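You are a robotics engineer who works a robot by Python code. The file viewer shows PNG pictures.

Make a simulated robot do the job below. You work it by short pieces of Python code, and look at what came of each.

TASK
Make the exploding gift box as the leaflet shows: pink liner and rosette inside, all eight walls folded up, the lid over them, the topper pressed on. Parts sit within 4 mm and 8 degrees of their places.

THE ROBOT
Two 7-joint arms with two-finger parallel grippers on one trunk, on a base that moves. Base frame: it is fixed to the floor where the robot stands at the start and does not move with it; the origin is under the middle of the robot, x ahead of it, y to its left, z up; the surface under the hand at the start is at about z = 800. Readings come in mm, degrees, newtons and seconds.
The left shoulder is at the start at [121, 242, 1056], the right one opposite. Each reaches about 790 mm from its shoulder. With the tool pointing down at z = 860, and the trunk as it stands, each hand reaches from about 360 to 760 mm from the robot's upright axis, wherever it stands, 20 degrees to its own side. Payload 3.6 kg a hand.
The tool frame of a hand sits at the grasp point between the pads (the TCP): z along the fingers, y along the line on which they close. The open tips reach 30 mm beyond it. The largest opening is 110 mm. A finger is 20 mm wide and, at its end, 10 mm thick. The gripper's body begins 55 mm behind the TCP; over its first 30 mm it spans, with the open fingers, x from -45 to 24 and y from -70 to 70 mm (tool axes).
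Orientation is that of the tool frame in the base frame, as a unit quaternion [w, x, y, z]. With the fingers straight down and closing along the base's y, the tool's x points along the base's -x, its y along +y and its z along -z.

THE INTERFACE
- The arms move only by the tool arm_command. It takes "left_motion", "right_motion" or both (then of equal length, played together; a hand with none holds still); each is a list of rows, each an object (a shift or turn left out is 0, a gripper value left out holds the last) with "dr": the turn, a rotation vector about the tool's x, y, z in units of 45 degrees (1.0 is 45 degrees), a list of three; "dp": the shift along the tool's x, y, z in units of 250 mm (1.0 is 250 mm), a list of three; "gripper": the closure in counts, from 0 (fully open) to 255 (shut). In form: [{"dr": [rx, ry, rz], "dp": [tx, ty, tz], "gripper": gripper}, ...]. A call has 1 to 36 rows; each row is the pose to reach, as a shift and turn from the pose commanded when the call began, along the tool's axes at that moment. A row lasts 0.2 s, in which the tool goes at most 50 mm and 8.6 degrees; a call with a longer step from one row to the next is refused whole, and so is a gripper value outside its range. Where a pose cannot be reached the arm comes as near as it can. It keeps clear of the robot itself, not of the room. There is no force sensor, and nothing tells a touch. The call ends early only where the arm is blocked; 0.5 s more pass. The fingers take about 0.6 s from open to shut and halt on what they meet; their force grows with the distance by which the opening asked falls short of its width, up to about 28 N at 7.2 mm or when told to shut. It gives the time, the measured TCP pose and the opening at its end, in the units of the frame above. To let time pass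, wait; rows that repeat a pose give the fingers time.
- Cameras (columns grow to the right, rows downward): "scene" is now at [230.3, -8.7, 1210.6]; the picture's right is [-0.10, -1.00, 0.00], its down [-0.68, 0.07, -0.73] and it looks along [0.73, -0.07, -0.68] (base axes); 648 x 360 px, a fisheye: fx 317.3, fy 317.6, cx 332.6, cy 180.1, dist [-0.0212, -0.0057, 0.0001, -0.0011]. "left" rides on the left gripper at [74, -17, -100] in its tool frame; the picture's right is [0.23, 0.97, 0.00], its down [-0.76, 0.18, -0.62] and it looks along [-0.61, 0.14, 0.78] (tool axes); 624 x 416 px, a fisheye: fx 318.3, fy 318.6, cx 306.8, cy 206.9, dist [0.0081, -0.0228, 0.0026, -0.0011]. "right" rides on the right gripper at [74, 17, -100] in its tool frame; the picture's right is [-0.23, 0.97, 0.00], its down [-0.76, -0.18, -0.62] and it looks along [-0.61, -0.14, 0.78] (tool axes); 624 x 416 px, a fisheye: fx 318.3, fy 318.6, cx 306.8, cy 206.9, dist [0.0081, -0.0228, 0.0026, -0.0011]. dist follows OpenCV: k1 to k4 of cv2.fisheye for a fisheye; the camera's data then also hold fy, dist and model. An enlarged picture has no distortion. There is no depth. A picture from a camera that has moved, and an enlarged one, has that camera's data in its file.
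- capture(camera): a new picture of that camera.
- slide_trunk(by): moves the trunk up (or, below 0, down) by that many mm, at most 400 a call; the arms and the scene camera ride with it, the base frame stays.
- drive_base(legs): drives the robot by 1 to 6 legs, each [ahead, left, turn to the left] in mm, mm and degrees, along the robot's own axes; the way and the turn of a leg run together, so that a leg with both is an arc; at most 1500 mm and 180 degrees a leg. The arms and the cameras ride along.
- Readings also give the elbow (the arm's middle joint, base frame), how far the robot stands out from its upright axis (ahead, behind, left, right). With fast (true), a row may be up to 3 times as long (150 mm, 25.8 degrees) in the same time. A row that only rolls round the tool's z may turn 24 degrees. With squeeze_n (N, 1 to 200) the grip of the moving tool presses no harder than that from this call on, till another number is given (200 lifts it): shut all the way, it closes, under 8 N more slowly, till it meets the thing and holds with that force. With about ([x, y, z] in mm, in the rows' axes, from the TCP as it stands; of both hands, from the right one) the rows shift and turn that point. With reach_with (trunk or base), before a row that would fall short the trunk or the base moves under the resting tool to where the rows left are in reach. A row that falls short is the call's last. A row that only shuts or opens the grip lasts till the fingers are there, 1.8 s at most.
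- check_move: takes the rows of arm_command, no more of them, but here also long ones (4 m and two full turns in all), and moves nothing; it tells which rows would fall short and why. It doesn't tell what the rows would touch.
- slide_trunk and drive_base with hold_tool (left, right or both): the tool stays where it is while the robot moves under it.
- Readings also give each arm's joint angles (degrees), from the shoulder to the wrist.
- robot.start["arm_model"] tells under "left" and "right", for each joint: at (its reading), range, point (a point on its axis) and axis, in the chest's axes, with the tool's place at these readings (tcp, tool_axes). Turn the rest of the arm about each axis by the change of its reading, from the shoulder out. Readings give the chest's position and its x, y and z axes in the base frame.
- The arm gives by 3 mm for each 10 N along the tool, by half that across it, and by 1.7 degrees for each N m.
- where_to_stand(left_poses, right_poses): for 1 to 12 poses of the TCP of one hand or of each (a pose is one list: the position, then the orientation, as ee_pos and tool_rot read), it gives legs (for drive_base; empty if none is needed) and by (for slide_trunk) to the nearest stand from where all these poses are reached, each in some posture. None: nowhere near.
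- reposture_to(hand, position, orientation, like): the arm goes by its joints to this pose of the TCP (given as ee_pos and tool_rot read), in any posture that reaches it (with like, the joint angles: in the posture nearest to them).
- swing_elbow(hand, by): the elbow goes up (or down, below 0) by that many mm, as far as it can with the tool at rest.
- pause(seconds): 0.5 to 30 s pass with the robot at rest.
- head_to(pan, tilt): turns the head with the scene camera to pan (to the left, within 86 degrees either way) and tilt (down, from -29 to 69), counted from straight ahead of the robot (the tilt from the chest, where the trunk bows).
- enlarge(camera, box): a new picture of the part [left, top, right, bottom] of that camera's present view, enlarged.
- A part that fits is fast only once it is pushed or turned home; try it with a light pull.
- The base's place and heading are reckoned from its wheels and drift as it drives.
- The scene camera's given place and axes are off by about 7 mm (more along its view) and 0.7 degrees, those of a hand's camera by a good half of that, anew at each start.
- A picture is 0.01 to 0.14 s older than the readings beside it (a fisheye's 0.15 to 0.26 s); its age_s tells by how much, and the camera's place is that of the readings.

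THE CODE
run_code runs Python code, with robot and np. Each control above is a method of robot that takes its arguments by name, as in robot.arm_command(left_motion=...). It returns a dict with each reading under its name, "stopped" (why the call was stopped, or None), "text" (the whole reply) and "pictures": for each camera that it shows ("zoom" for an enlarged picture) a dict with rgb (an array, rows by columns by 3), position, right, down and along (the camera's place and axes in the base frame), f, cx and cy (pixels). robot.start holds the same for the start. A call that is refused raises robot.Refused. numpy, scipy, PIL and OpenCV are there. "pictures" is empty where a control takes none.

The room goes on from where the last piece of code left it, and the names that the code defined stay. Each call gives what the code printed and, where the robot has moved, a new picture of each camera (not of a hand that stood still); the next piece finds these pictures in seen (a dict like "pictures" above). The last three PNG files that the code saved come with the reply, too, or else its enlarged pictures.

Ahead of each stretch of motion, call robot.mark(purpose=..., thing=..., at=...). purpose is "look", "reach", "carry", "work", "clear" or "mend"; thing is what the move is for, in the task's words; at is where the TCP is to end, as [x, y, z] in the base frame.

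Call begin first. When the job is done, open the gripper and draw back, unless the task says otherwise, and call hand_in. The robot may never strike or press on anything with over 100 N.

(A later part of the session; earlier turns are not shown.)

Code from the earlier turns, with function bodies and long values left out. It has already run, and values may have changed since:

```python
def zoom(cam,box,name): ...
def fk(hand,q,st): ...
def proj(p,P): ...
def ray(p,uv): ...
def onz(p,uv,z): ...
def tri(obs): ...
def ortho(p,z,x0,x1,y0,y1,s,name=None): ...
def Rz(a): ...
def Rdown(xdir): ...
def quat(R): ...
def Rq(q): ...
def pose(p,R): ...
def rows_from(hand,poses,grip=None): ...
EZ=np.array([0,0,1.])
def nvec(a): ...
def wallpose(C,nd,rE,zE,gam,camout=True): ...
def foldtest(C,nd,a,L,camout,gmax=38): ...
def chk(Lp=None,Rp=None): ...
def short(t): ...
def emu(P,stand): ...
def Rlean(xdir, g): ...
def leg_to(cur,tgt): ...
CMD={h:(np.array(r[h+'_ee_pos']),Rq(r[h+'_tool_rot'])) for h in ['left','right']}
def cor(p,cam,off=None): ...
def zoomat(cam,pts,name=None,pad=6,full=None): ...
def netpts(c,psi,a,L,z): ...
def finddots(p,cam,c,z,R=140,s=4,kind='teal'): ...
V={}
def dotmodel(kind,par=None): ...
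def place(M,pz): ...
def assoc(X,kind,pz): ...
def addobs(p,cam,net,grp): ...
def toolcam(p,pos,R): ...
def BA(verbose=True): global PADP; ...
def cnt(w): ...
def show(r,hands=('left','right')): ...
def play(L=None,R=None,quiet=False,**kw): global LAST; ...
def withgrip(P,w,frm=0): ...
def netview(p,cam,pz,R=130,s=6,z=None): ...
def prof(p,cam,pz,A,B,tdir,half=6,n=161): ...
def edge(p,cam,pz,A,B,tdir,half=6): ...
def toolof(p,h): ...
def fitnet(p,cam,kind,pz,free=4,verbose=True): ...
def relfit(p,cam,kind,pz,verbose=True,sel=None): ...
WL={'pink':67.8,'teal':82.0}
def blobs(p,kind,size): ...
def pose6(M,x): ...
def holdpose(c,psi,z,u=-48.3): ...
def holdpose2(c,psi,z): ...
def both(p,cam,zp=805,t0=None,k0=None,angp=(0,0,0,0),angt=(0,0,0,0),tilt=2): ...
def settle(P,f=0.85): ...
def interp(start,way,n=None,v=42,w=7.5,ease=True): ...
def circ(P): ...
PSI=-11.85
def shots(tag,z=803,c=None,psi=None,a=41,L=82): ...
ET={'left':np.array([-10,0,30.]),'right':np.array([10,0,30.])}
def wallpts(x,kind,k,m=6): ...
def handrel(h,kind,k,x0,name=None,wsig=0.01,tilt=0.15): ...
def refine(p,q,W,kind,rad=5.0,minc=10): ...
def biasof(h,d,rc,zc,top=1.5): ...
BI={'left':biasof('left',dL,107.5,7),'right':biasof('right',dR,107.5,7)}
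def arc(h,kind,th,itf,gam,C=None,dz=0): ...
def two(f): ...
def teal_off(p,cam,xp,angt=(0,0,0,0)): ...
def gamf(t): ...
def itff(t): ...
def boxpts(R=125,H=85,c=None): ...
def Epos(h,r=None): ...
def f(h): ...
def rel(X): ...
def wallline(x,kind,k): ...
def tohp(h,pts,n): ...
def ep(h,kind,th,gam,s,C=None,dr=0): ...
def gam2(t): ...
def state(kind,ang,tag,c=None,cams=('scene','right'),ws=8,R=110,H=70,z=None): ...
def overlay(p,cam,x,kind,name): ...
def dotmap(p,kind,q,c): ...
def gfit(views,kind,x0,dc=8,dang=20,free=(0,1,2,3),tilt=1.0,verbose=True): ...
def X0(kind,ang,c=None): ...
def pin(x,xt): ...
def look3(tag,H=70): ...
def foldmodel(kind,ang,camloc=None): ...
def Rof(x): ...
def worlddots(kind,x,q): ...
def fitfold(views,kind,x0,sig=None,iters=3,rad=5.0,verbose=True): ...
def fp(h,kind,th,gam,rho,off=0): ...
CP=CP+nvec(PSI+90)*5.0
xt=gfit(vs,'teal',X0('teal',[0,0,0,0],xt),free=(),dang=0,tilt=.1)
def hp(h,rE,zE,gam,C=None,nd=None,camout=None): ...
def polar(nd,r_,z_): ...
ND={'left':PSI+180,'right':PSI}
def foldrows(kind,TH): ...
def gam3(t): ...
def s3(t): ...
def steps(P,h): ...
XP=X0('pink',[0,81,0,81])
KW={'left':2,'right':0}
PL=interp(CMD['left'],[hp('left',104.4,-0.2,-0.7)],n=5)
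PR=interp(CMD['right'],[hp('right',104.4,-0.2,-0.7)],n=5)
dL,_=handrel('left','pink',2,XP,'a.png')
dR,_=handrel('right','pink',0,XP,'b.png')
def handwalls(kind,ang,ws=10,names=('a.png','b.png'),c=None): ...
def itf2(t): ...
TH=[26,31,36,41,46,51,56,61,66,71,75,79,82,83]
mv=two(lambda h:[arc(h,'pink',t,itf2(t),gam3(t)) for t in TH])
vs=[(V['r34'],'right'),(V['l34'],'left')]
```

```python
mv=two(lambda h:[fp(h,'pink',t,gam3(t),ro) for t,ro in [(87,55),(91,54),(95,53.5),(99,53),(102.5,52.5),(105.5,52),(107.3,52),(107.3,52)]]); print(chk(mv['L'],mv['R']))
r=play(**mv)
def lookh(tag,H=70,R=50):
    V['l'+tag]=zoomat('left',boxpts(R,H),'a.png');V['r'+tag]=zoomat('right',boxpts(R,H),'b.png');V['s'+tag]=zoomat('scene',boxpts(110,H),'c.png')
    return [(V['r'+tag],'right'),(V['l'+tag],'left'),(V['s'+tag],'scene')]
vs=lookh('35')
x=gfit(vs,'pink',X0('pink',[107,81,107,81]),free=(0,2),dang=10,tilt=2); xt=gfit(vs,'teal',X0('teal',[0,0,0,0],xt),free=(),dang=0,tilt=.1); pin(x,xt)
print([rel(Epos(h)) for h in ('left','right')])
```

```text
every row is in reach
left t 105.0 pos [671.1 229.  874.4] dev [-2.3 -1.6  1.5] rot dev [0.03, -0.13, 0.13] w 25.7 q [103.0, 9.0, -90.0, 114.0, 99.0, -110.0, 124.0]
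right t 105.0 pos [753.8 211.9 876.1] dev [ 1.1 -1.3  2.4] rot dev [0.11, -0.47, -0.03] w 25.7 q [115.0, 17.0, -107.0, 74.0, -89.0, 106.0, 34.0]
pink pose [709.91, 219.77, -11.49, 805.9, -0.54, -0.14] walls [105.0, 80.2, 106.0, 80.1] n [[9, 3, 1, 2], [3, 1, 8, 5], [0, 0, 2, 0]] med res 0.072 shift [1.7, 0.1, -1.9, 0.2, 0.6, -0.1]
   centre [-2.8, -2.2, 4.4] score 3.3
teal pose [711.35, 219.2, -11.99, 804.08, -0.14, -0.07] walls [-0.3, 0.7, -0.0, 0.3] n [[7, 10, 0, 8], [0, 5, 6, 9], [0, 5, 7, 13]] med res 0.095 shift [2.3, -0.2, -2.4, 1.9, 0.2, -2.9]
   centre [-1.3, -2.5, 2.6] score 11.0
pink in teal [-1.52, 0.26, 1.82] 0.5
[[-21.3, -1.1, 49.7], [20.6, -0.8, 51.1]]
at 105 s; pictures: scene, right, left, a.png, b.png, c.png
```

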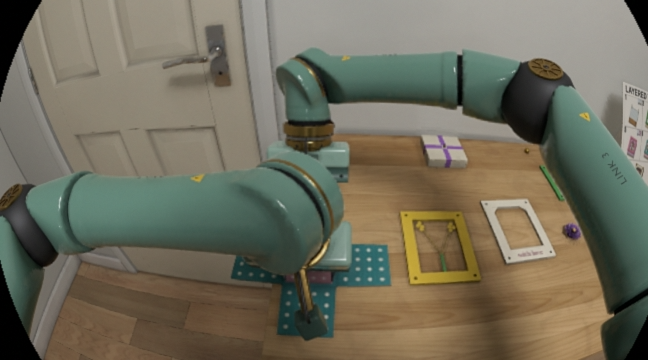

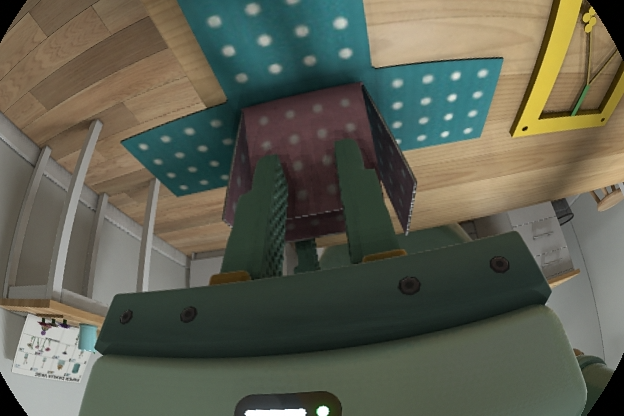

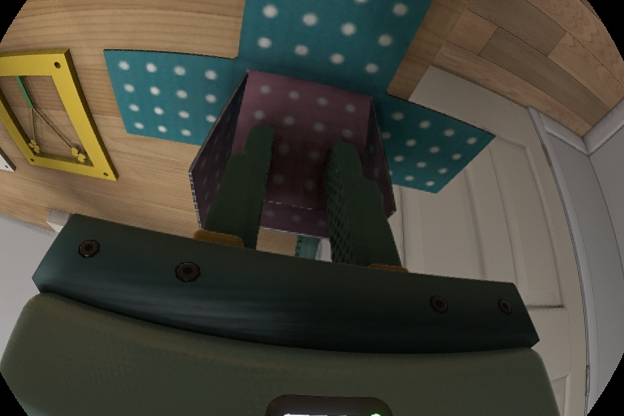

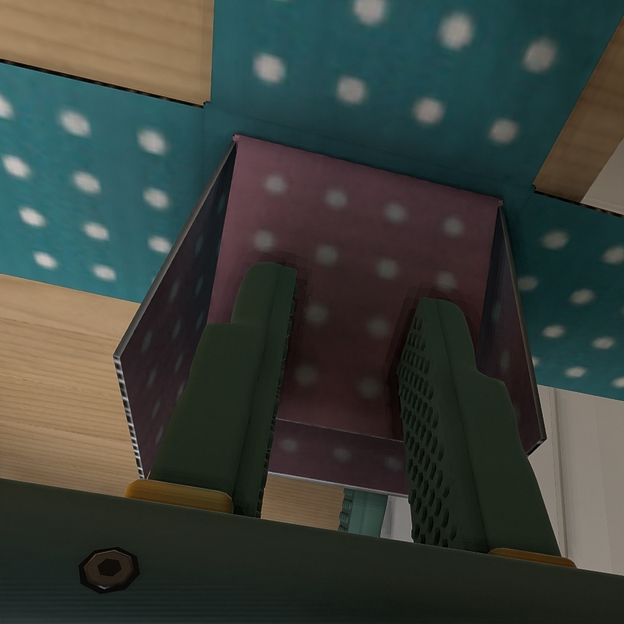

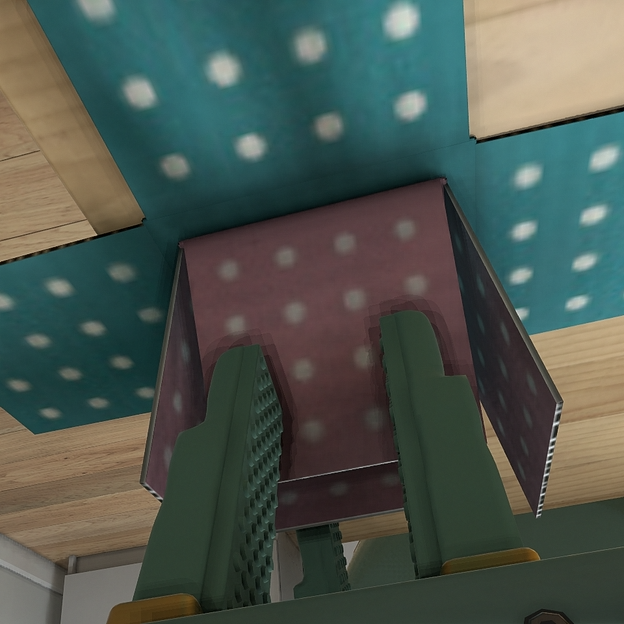

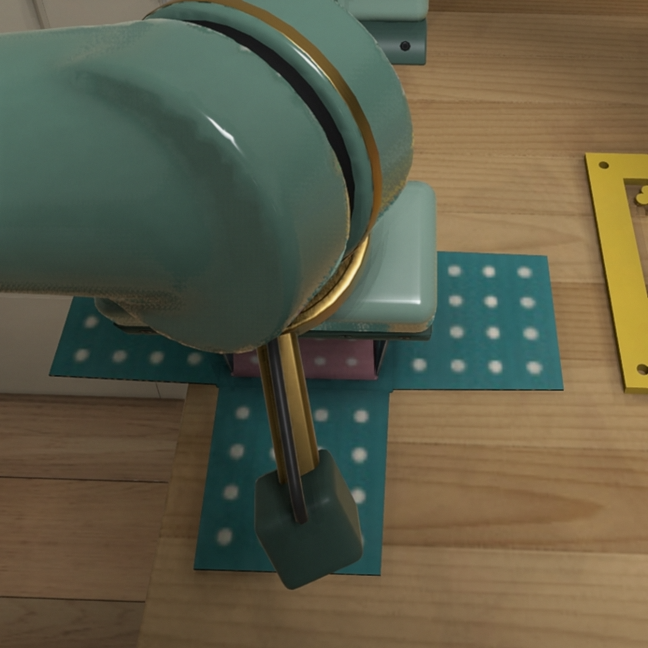

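```python
robot.pause(seconds=5)
robot.mark(purpose="reach",thing="teal walls",at=hp('right',127.5,5,0)[0].tolist())
mv=two(lambda h:[hp(h,*a) for a in [(24,50,23),(33,51,20),(45,51,16),(62,48,11),(85,40,6),(108,27,2),(123,13,0),(127.3,6,0),(127.5,5,0),(127.5,5,0)]])
r=play(**mv)
WL['teal']=82.2
XT=X0('teal',[0,0,0,0]); XT[:2]=CP[:2]+nvec(PSI)[:2]*0.8+nvec(PSI+90)[:2]*-1.4
dL,_=handrel('left','teal',2,XT,'a.png'); dR,_=handrel('right','teal',0,XT,'b.png')
V['s36']=zoomat('scene',boxpts(110,70),'c.png')
print([rel(Epos(h)) for h in ('left','right')])
```

```text
left t 112.4 pos [579.9 248.6 835.4] dev [ 0.3 -1.6  1.4] rot dev [0.13, 0.1, 0.03] w 25.7 q [102.0, 9.0, -93.0, 117.0, 119.0, -108.0, 126.0]
right t 112.4 pos [845.4 194.2 835.5] dev [-1.1  0.7  0.7] rot dev [0.1, -0.13, 0.03] w 25.7 q [114.0, 15.0, -111.0, 67.0, -102.0, 90.0, 40.0]
teal pose [714.45, 218.85, -12.22, 800.15, -0.09, 0.01] walls [0.0, 0.0, -0.0, 0.0] n [[0, 0, 8, 0]] med res 0.02 shift []
left E: r 127.50 lat 0.25 above top 4.60 yaw -0.32
teal pose [711.53, 220.4, -12.49, 800.24, 0.01, -0.03] walls [-0.0, 0.0, 0.0, 0.0] n [[10, 0, 0, 0]] med res 0.041 shift []
right E: r 126.59 lat 1.96 above top 5.35 yaw -0.48
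[[-126.0, -0.7, 3.9], [125.1, 0.6, 4.0]]
at 112 s; pictures: scene, right, left, a.png, b.png, c.png
```

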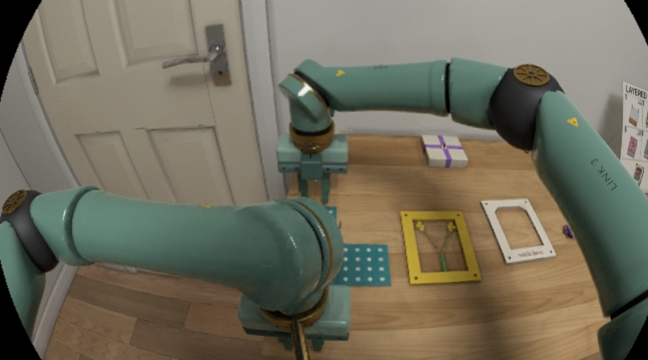

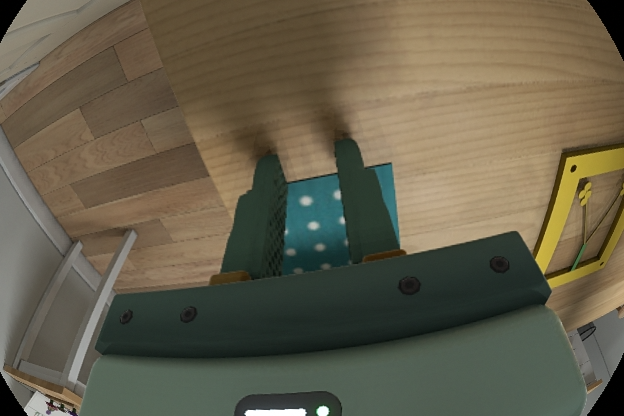

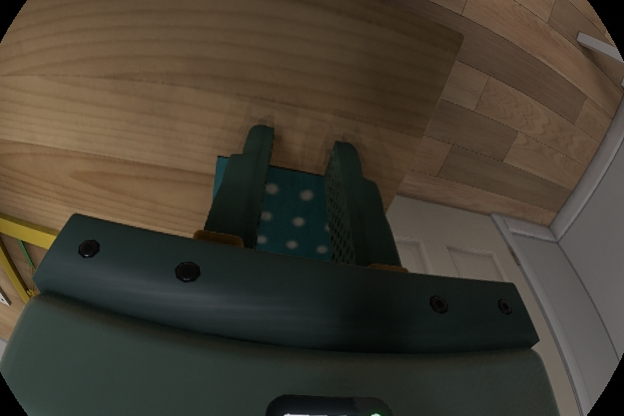

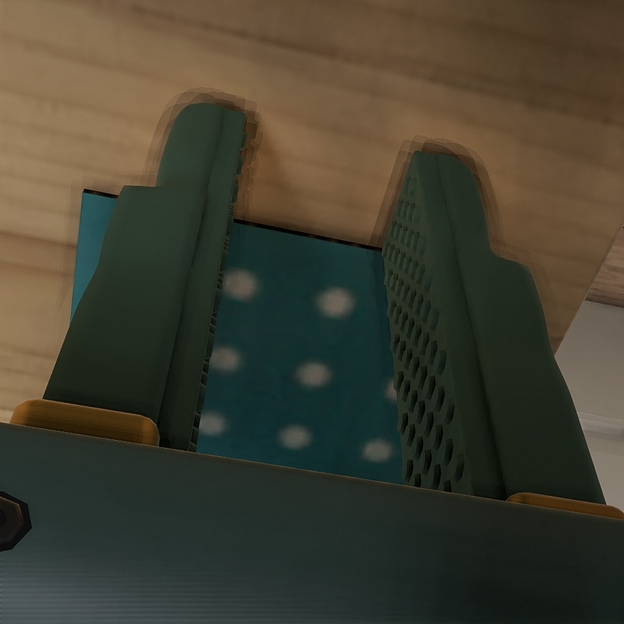

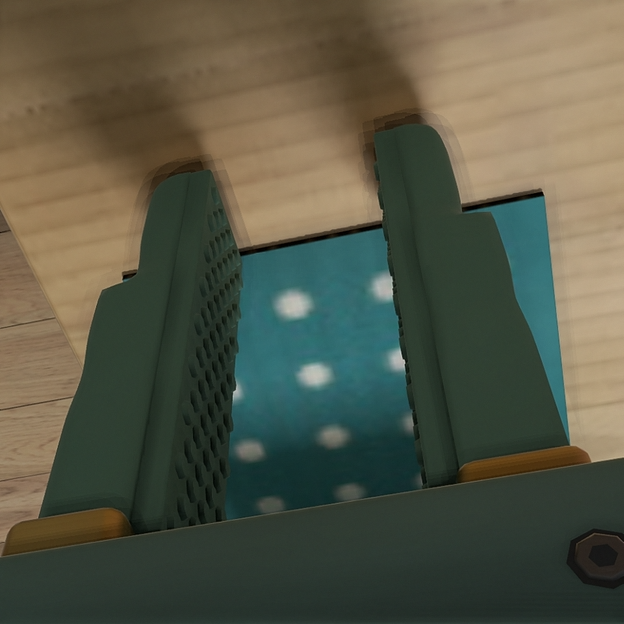

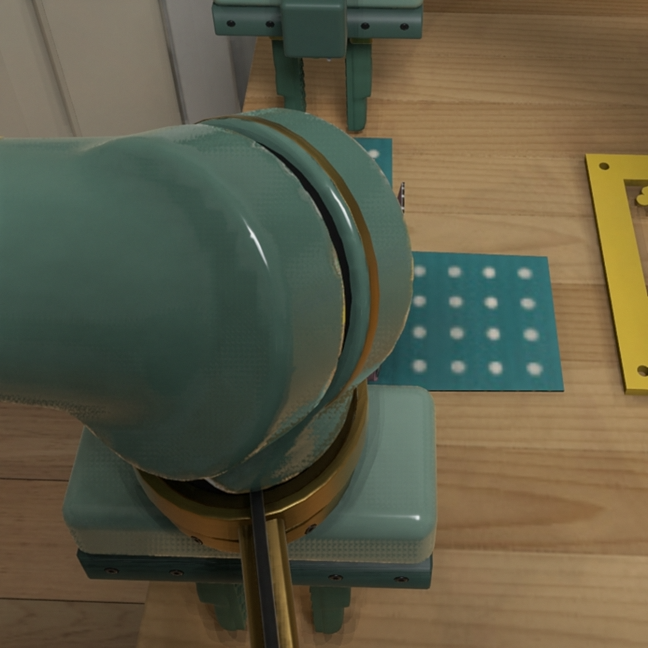

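```python
WL['teal']=82.0; CP=CP-[0,0,1.5]
BI['left']=BI['left']+biasof('left',dL,127.5,6.5); BI['right']=BI['right']+biasof('right',dR,126.9+0.6,6.5); print(BI)
PL=interp(CMD['left'],[hp('left',124.6,-0.9,-0.7)],n=5);PR=interp(CMD['right'],[hp('right',124.6,-0.9,-0.7)],n=5)
r=play(L=PL,R=PR)
dL,_=handrel('left','teal',2,XT,'a.png'); dR,_=handrel('right','teal',0,XT,'b.png')
print([rel(Epos(h)) for h in ('left','right')])
```

```text
{'left': array([-1.1, -0.9,  2.1]), 'right': array([0.7, 1.7, 2. ])}
left t 113.5 pos [580.5 247.7 829.8] dev [-2.3 -2.1  2.7] rot dev [-0.06, 0.11, 0.14] w 25.9 q [101.0, 9.0, -93.0, 116.0, 119.0, -108.0, 124.0]
right t 113.5 pos [843.1 191.2 829.3] dev [-0.7 -0.9  2.1] rot dev [0.08, 0.12, 0.03] w 25.3 q [113.0, 15.0, -111.0, 69.0, -103.0, 89.0, 41.0]
teal pose [713.34, 219.63, -12.12, 801.49, -0.03, 0.03] walls [0.0, 0.0, -0.0, 0.0] n [[0, 0, 9, 0]] med res 0.023 shift []
left E: r 124.41 lat 0.52 above top -0.23 yaw -0.35
teal pose [709.99, 220.84, -11.94, 800.24, 0.04, 0.01] walls [-0.0, 0.0, 0.0, 0.0] n [[8, 0, 0, 0]] med res 0.052 shift []
right E: r 125.91 lat 0.23 above top 0.52 yaw -0.06
[[-125.6, -1.5, -0.3], [123.7, -2.8, -0.8]]
at 114 s; pictures: scene, right, left, a.png, b.png
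```

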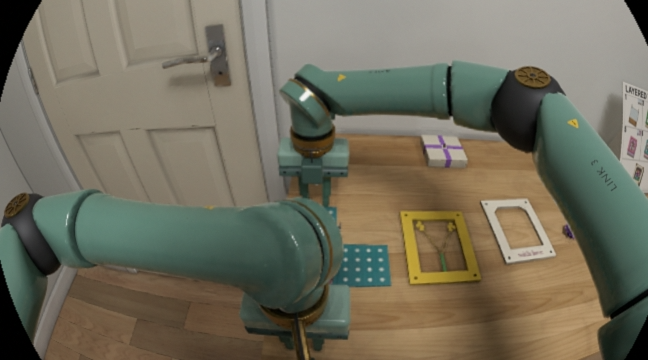

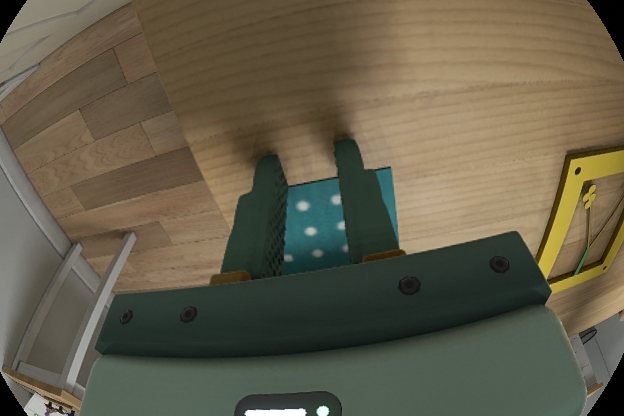

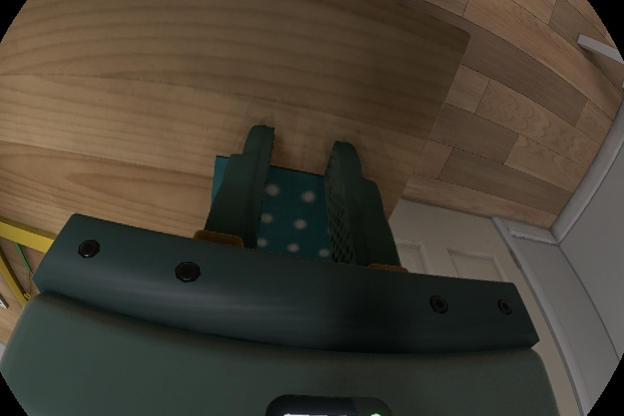

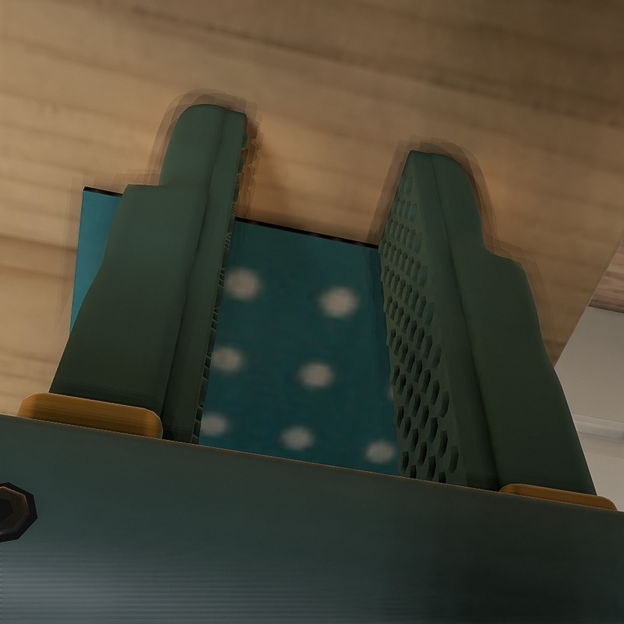

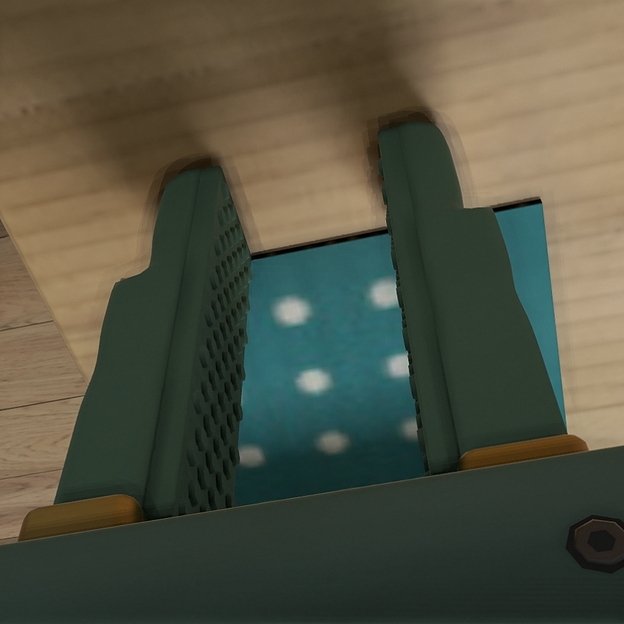

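```python
for h,rr in (('left',123.7),('right',124.5)): BI[h]=BI[h]+nvec(ND[h])*(rr-124.6)-EZ*1.5
robot.mark(purpose="work",thing="teal walls",at=fp('right','teal',110,26,66)[0].tolist())
r=play(**two(lambda h:[hp(h,124.3,-0.7,-0.7),arc(h,'teal',0,0,-0.7,dz=-0.5),arc(h,'teal',0,1.2,-0.7,dz=-0.5)]+[arc(h,'teal',t,1.2,-0.7) for t in (0.7,2.5,5,9,13,17,21,22)]))
o=handwalls('teal',[22,0,22,0],c=XT)
print([rel(Epos(h)) for h in ('left','right')])
```

```text
left t 116.2 pos [590.1 248.  861.8] dev [-0.1 -0.3  2. ] rot dev [0.04, -0.01, 0.03] w 26.6 q [105.0, 9.0, -90.0, 114.0, 125.0, -110.0, 124.0]
right t 116.2 pos [835.  193.9 860.5] dev [-0.6  0.1  0.7] rot dev [-0.03, 0.13, 0.03] w 25.7 q [117.0, 16.0, -110.0, 72.0, -102.0, 92.0, 42.0]
teal pose [711.92, 221.19, -11.49, 796.99, -0.01, 0.07] walls [22.0, 0.0, 23.6, 0.0] n [[0, 0, 3, 0]] med res 0.021 shift []
   centre [-1.1, -0.4, -3.0] score 0.6
teal pose [715.02, 219.1, -12.26, 802.17, -0.01, 0.14] walls [19.3, 0.1, 22.0, 0.0] n [[2, 2, 0, 0]] med res 0.038 shift []
   centre [2.3, -1.8, 2.2] score 0.8
[[-116.2, 0.8, 31.7], [115.2, -1.9, 30.4]]
at 116 s; pictures: scene, right, left, a.png, b.png
```

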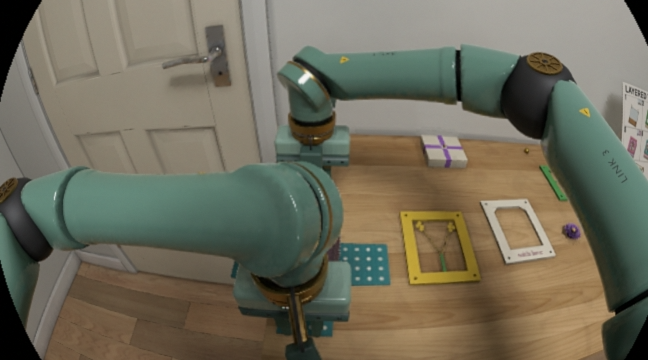

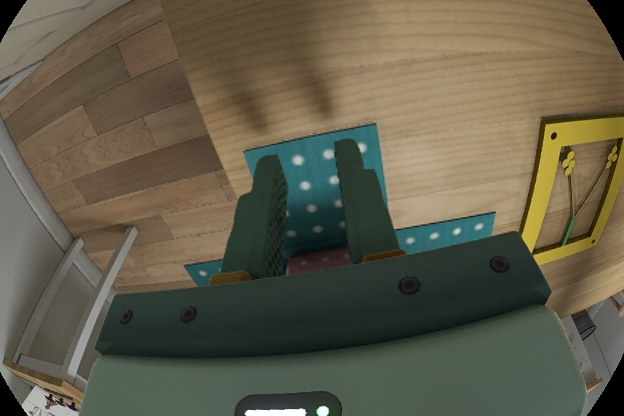

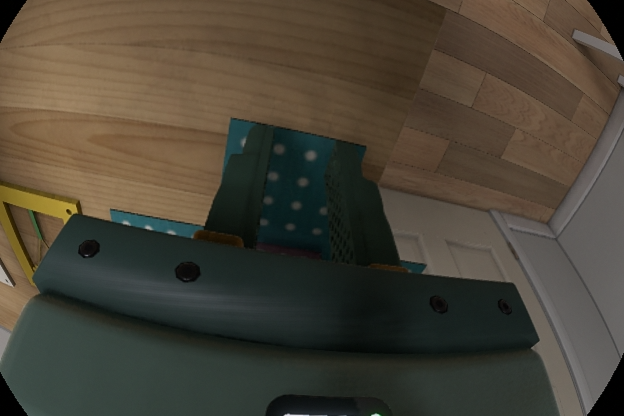

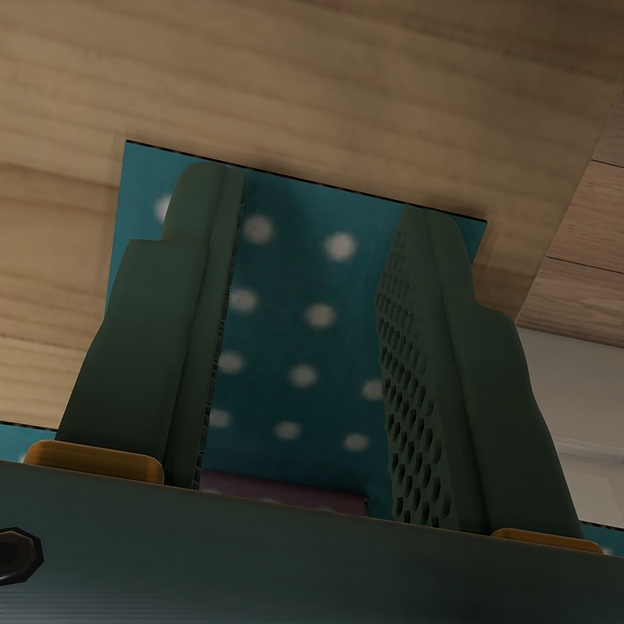

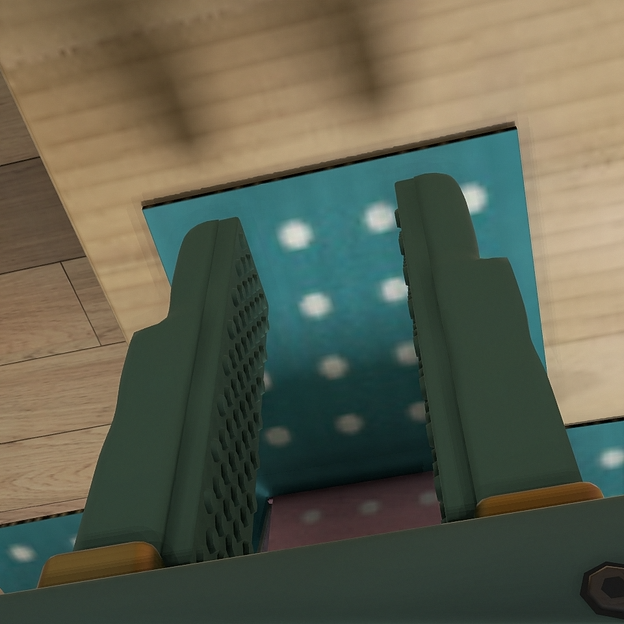

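```python
res={}
for h,nm in (('left','a.png'),('right','b.png')):
    k=KW[h]; x0=XT.copy()
    p=zoomat(h,np.r_[wallpts(x0,'teal',k),pose6(np.array([nvec(90*k)*35+nvec(90*k+90)*s*100 for s in (-1,1)]),x0)],nm)
    x=fitfold([(p,h)],'teal',x0,sig=[6,6,3,6,.15,.15,.01,.01,.01,.01],rad=5.5,iters=4)
    pt,Rt=toolof(p,h); E=pt+Rt@ET[h]; d=Rz(x[2]+90*k).T@(E-x[[0,1,3]])
    n_=nvec(90*k); t_=nvec(90*k+90)
    s,c=prof(p,h,x[:4],n_*118,n_*128,t_,half=4,n=101); g=c[:,1]
    print(h,'E',d.round(2).tolist(),'cmd',round(41+80.8*np.cos(np.radians(22))+0.28,2),round(80.8*np.sin(np.radians(22))-1.5,2)); print(np.c_[s+118,c][30:80:3].round(1).tolist())
xs=gfit([(zoomat('scene',boxpts(110,70),'c.png'),'scene')],'teal',XT,free=(),dang=0,tilt=.1)
```

```text
teal pose [715.48, 219.62, -12.56, 799.78, 0.14, 0.09] walls [0.0, -0.0, 0.0, -0.0] n [[0, 0, 11, 3]] med res 0.068 shift []
left E [117.35, 0.59, 30.61] cmd 116.2 28.77
[[121.0, 22.9, 51.5, 53.0], [121.3, 23.3, 51.9, 53.7], [121.6, 23.9, 52.6, 54.7], [121.9, 24.4, 53.2, 55.5], [122.2, 25.0, 53.8, 56.1], [122.5, 25.5, 54.2, 56.7], [122.8, 26.1, 54.1, 56.7], [123.1, 31.0, 56.0, 57.9], [123.4, 30.1, 46.5, 46.4], [123.7, 9.5, 13.5, 10.6], [124.0, 28.7, 22.7, 14.5], [124.3, 74.6, 62.3, 48.3], [124.6, 78.7, 63.3, 46.5], [124.9, 80.4, 64.0, 46.2], [125.2, 82.9, 66.1, 48.0], [125.5, 83.9, 67.1, 48.7], [125.8, 85.0, 68.2, 49.3]]
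teal pose [713.4, 220.18, -12.19, 801.11, -0.01, -0.27] walls [0.0, -0.0, -0.0, 0.0] n [[11, 1, 0, 3]] med res 0.058 shift []
right E [113.66, -0.22, 29.18] cmd 116.2 28.77
[[121.0, 57.9, 119.9, 123.6], [121.3, 57.8, 119.6, 123.6], [121.6, 57.9, 119.7, 123.4], [121.9, 58.1, 119.6, 123.2], [122.2, 58.5, 119.5, 123.1], [122.5, 58.9, 119.7, 123.2], [122.8, 58.7, 119.1, 122.7], [123.1, 62.5, 120.3, 123.5], [123.4, 69.5, 116.7, 118.7], [123.7, 37.2, 64.0, 63.2], [124.0, 6.8, 12.3, 9.1], [124.3, 32.5, 27.6, 18.6], [124.6, 72.8, 63.3, 48.4], [124.9, 75.0, 63.7, 46.5], [125.2, 81.1, 67.8, 48.7], [125.5, 121.8, 104.6, 81.6], [125.8, 156.0, 135.3, 108.3]]
teal pose [714.61, 217.85, -11.85, 801.5, 0.0, 0.0] walls [0.0, 0.0, 0.0, 0.0] n [[0, 0, 0, 0]] med res 0.0 shift []
   centre [2.2, -3.2, 1.5] score 2.3
at 116 s; pictures: a.png, b.png, c.png
```

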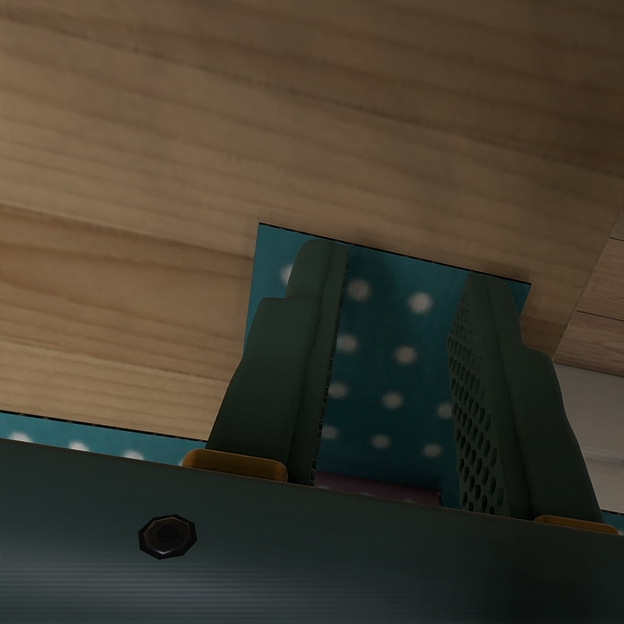

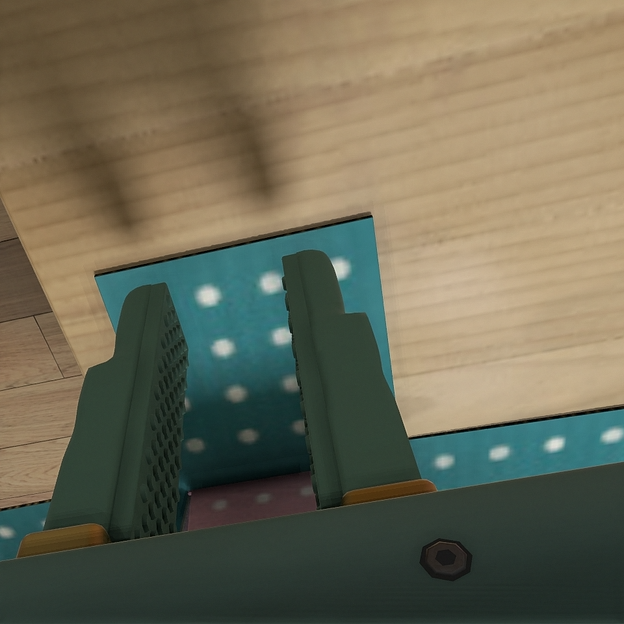

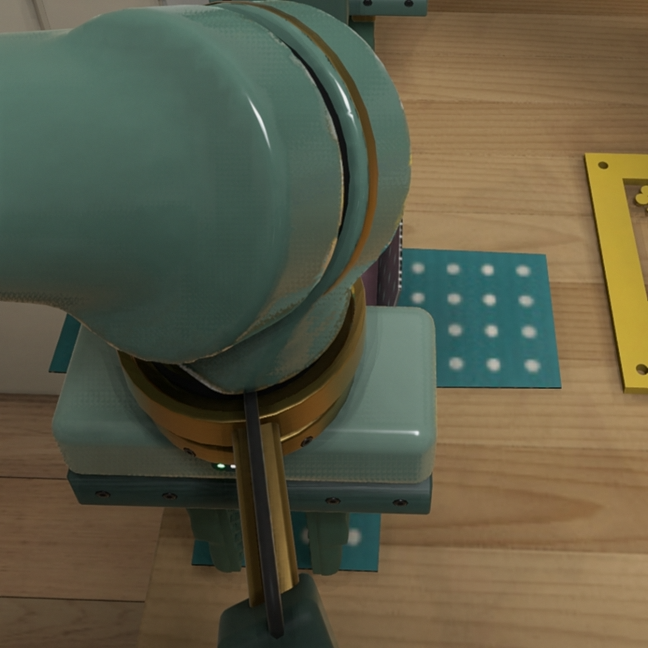

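```python
WL['teal']=82.4
BI['left']=BI['left']+nvec(ND['left'])*1.1+EZ*1.3; BI['right']=BI['right']+nvec(ND['right'])*-2.4+EZ*0.2
XT[:2]+=nvec(PSI)[:2]*1.0
robot.mark(purpose="mend",thing="teal walls",at=hp('right',123,0,0)[0].tolist())
r=play(**two(lambda h:[hp(h,*a,-0.7) for a in [(122,22),(126,10),(125.6,3),(125.5,0.3),(125.5,-0.7),(124,-0.7),(122.9,-0.7),(122.3,-0.7),(122.3,-0.7)]]))
def handrel2(h,kind,x0,nm=None):
    k=KW[h]
    p=zoomat(h,np.r_[wallpts(x0,kind,k),pose6(np.array([nvec(90*k)*35+nvec(90*k+90)*s*60 for s in (-1,1)]),x0)],nm)
    x=fitfold([(p,h)],kind,x0,sig=[6,6,3,6,.15,.15,.01,.01,.01,.01],rad=5.5,iters=4)
    pt,Rt=toolof(p,h); E=pt+Rt@ET[h]; d=Rz(x[2]+90*k).T@(E-x[[0,1,3]]); print(h,'E',d.round(2).tolist()); return d
dL,_=handrel('left','teal',2,XT,'a.png'); dR,_=handrel('right','teal',0,XT,'b.png')
print([rel(Epos(h)) for h in ('left','right')])
```

```text
left t 118.1 pos [582.5 247.5 831. ] dev [-2.8 -1.8  3.5] rot dev [0.05, 0.1, -0.08] w 26.6 q [101.0, 9.0, -93.0, 115.0, 119.0, -108.0, 124.0]
right t 118.1 pos [843.6 192.2 829.3] dev [-0.4  0.1  0.6] rot dev [-0.03, 0.13, -0.08] w 25.7 q [113.0, 15.0, -111.0, 68.0, -103.0, 89.0, 41.0]
teal pose [714.31, 218.43, -12.23, 800.34, -0.05, -0.02] walls [0.0, 0.0, -0.0, 0.0] n [[0, 0, 7, 0]] med res 0.02 shift []
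left E: r 124.45 lat 0.76 above top -0.29 yaw -0.25
teal pose [711.74, 220.6, -12.07, 799.39, 0.06, 0.0] walls [-0.0, 0.0, 0.0, 0.0] n [[7, 0, 0, 0]] med res 0.03 shift []
right E: r 126.20 lat -0.39 above top 0.84 yaw -0.04
[[-123.6, -1.3, 0.9], [124.0, -1.8, -0.8]]
at 118 s; pictures: scene, right, left, a.png, b.png
```

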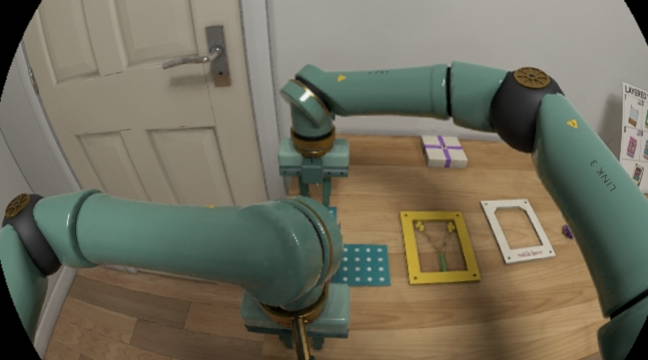

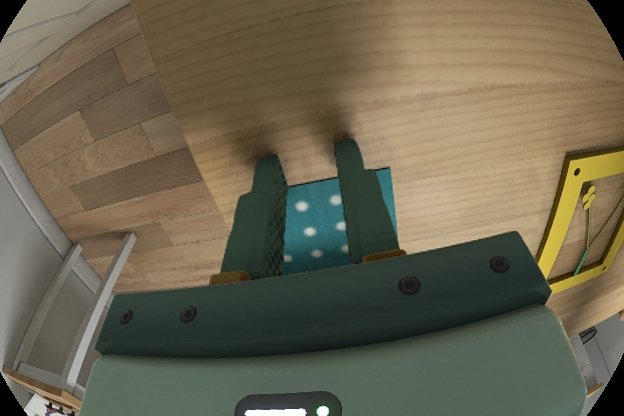

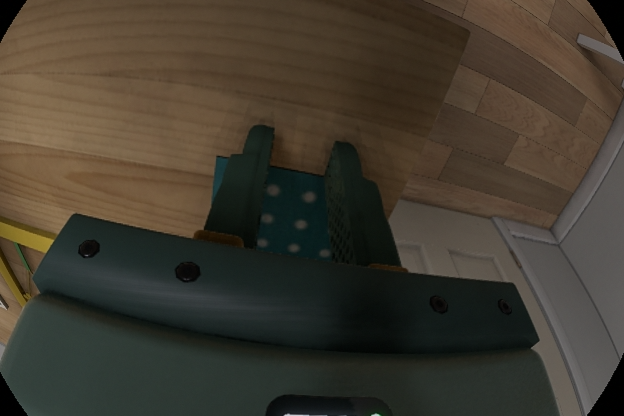

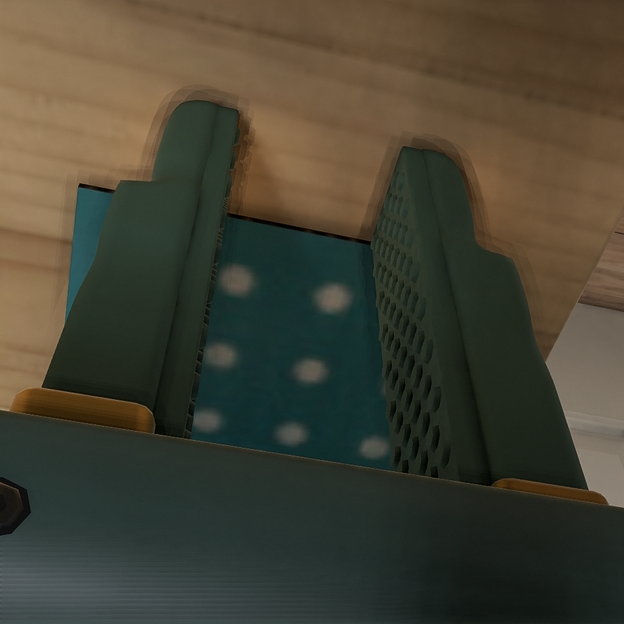

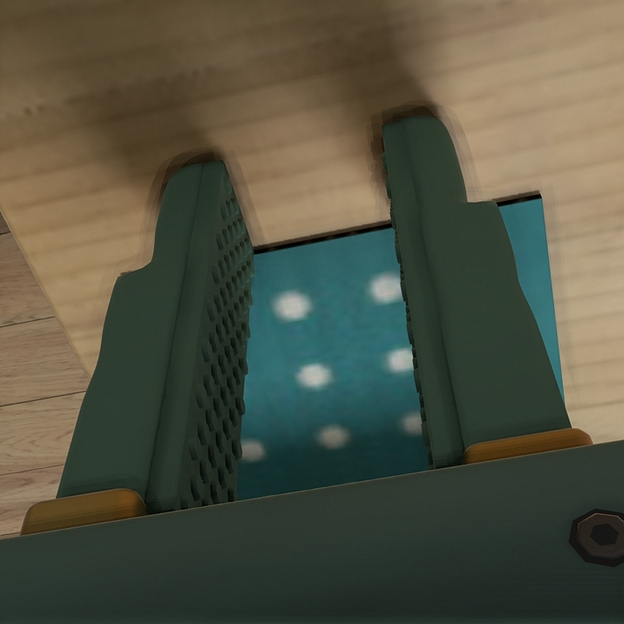

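```python
robot.mark(purpose="work",thing="teal walls",at=fp('right','teal',110,26,66)[0].tolist())
r=play(**two(lambda h:[arc(h,'teal',t,1.0,-0.7) for t in (0.3,1.2,2.5,4.5,7,8.5,9)]))
for h,nm in (('left','a.png'),('right','b.png')): zoomat(h,wallpts(XT,'teal',KW[h]),nm)
print([rel(Epos(h)) for h in ('left','right')])
p=zoomat('scene',boxpts(110,70),'c.png')
```

```text
left t 119.9 pos [584.4 249.1 841.8] dev [-1.6 -0.   0.9] rot dev [0.05, 0.1, -0.08] w 26.6 q [102.0, 9.0, -92.0, 115.0, 121.0, -109.0, 124.0]
right t 119.9 pos [843.7 191.8 841.7] dev [ 0.5 -0.4 -0.4] rot dev [0.05, -0.23, 0.03] w 25.7 q [115.0, 16.0, -110.0, 69.0, -103.0, 90.0, 41.0]
[[-122.1, 0.7, 11.7], [124.4, -2.1, 11.5]]
at 120 s; pictures: scene, right, left, a.png, b.png, c.png
```

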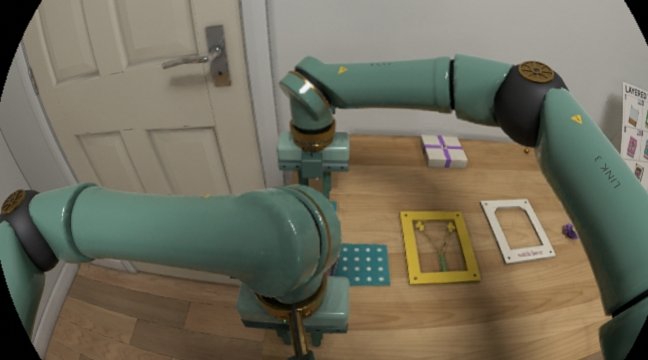

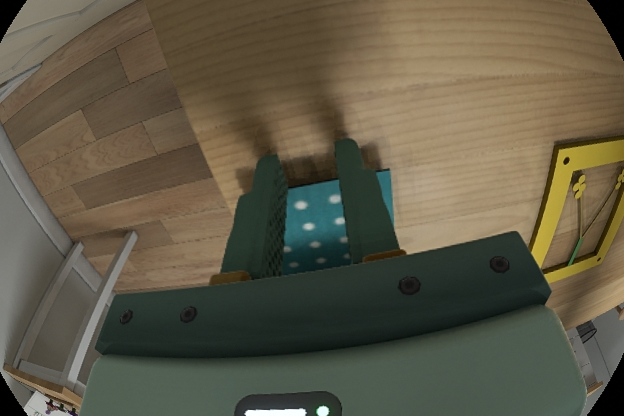

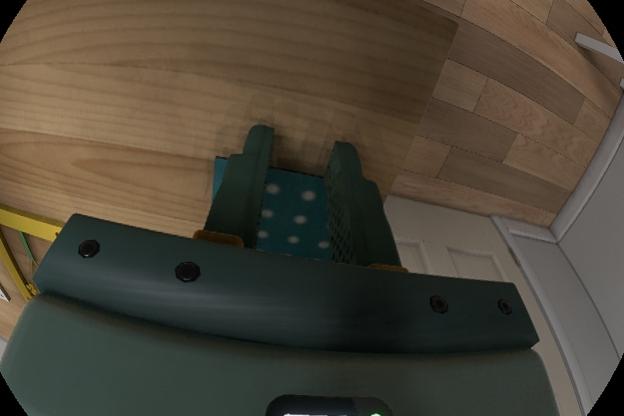

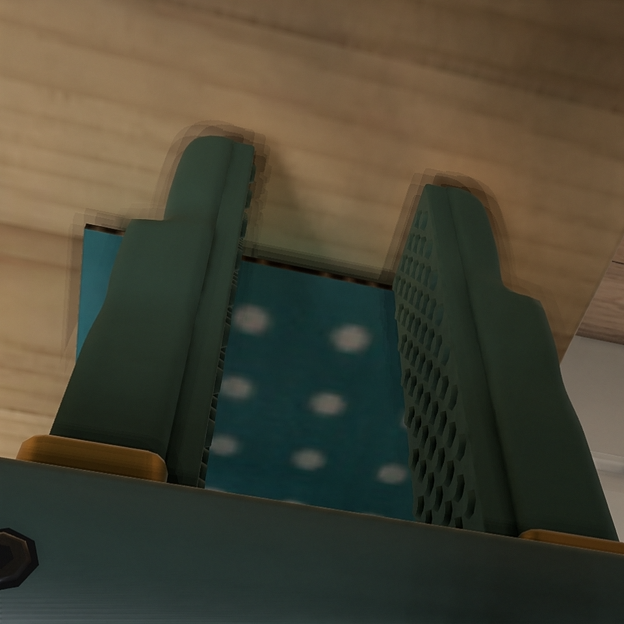

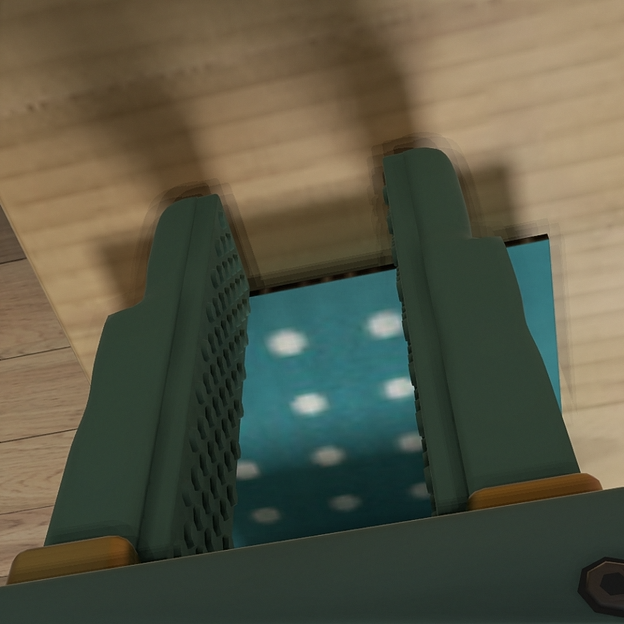

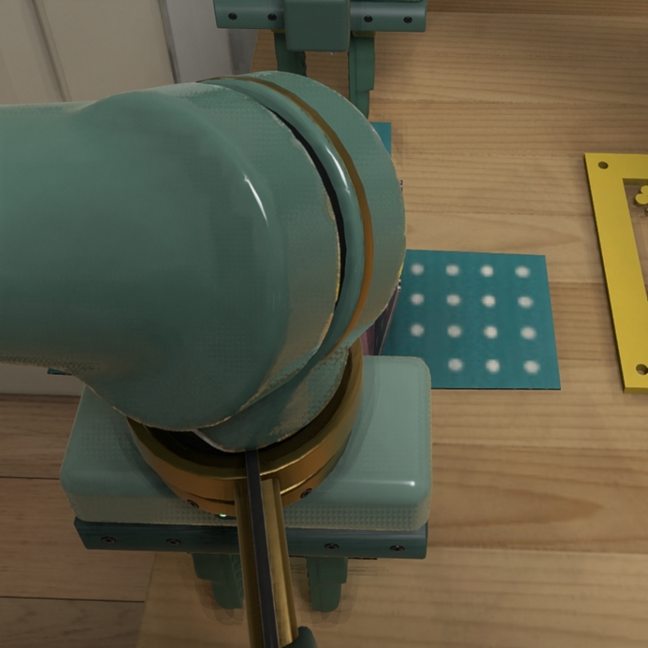

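```python
def itf3(t): return float(np.interp(t,[22,35,45,55,65,75,85,110],[1.0,1.6,2.8,4.8,7.5,10.5,13.5,17]))
TH=[12,16,21,26,31,36,41,46,51,56,61,66,71,75,79,82,83]
mv=two(lambda h:[arc(h,'teal',t,itf3(t),gam3(t)) for t in TH]); print(chk(mv['L'],mv['R']))
r=play(**mv)
vs=lookh('37',H=82,R=58)
xt=gfit(vs,'teal',X0('teal',[83,0,83,0],XT),free=(0,2),dang=14,tilt=2)
x=gfit(vs,'pink',X0('pink',[81,81,81,81],XT),free=(0,1,2,3),dang=8,tilt=1); pin(x,xt)
print([rel(Epos(h)) for h in ('left','right')])
```

```text
every row is in reach
left t 123.7 pos [653.1 233.3 897.5] dev [-0.1 -1.8  1.3] rot dev [-0.11, 0.02, 0.01] w 26.6 q [108.0, 7.0, -87.0, 104.0, 125.0, -112.0, 116.0]
right t 123.7 pos [775.  206.2 897. ] dev [-1.  -0.1 -0.4] rot dev [-0.02, -0.12, 0.02] w 25.7 q [121.0, 20.0, -107.0, 84.0, -99.0, 97.0, 48.0]
teal pose [707.67, 220.25, -11.62, 802.08, 0.04, -0.07] walls [92.0, 0.3, 87.8, 0.0] n [[0, 12, 1, 11], [0, 9, 0, 12], [0, 11, 0, 15]] med res 0.065 shift [2.8, 0.3, -1.0, 0.9, 1.1, -0.4]
   centre [-5.1, -2.2, 2.1] score 11.3
pink pose [707.75, 220.6, -11.59, 803.77, -1.72, 0.03] walls [77.5, 73.0, 84.4, 71.3] n [[9, 0, 2, 1], [6, 0, 10, 2], [0, 0, 2, 0]] med res 0.056 shift [1.6, 0.6, -0.4, 0.0, 1.1, 0.0]
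   centre [-5.1, -1.9, 3.8] score 2.9
pink in teal [0.01, 0.37, 1.68] 0.04
[[-48.9, -0.7, 68.4], [51.4, -2.1, 67.9]]
at 124 s; pictures: scene, right, left, a.png, b.png, c.png
```

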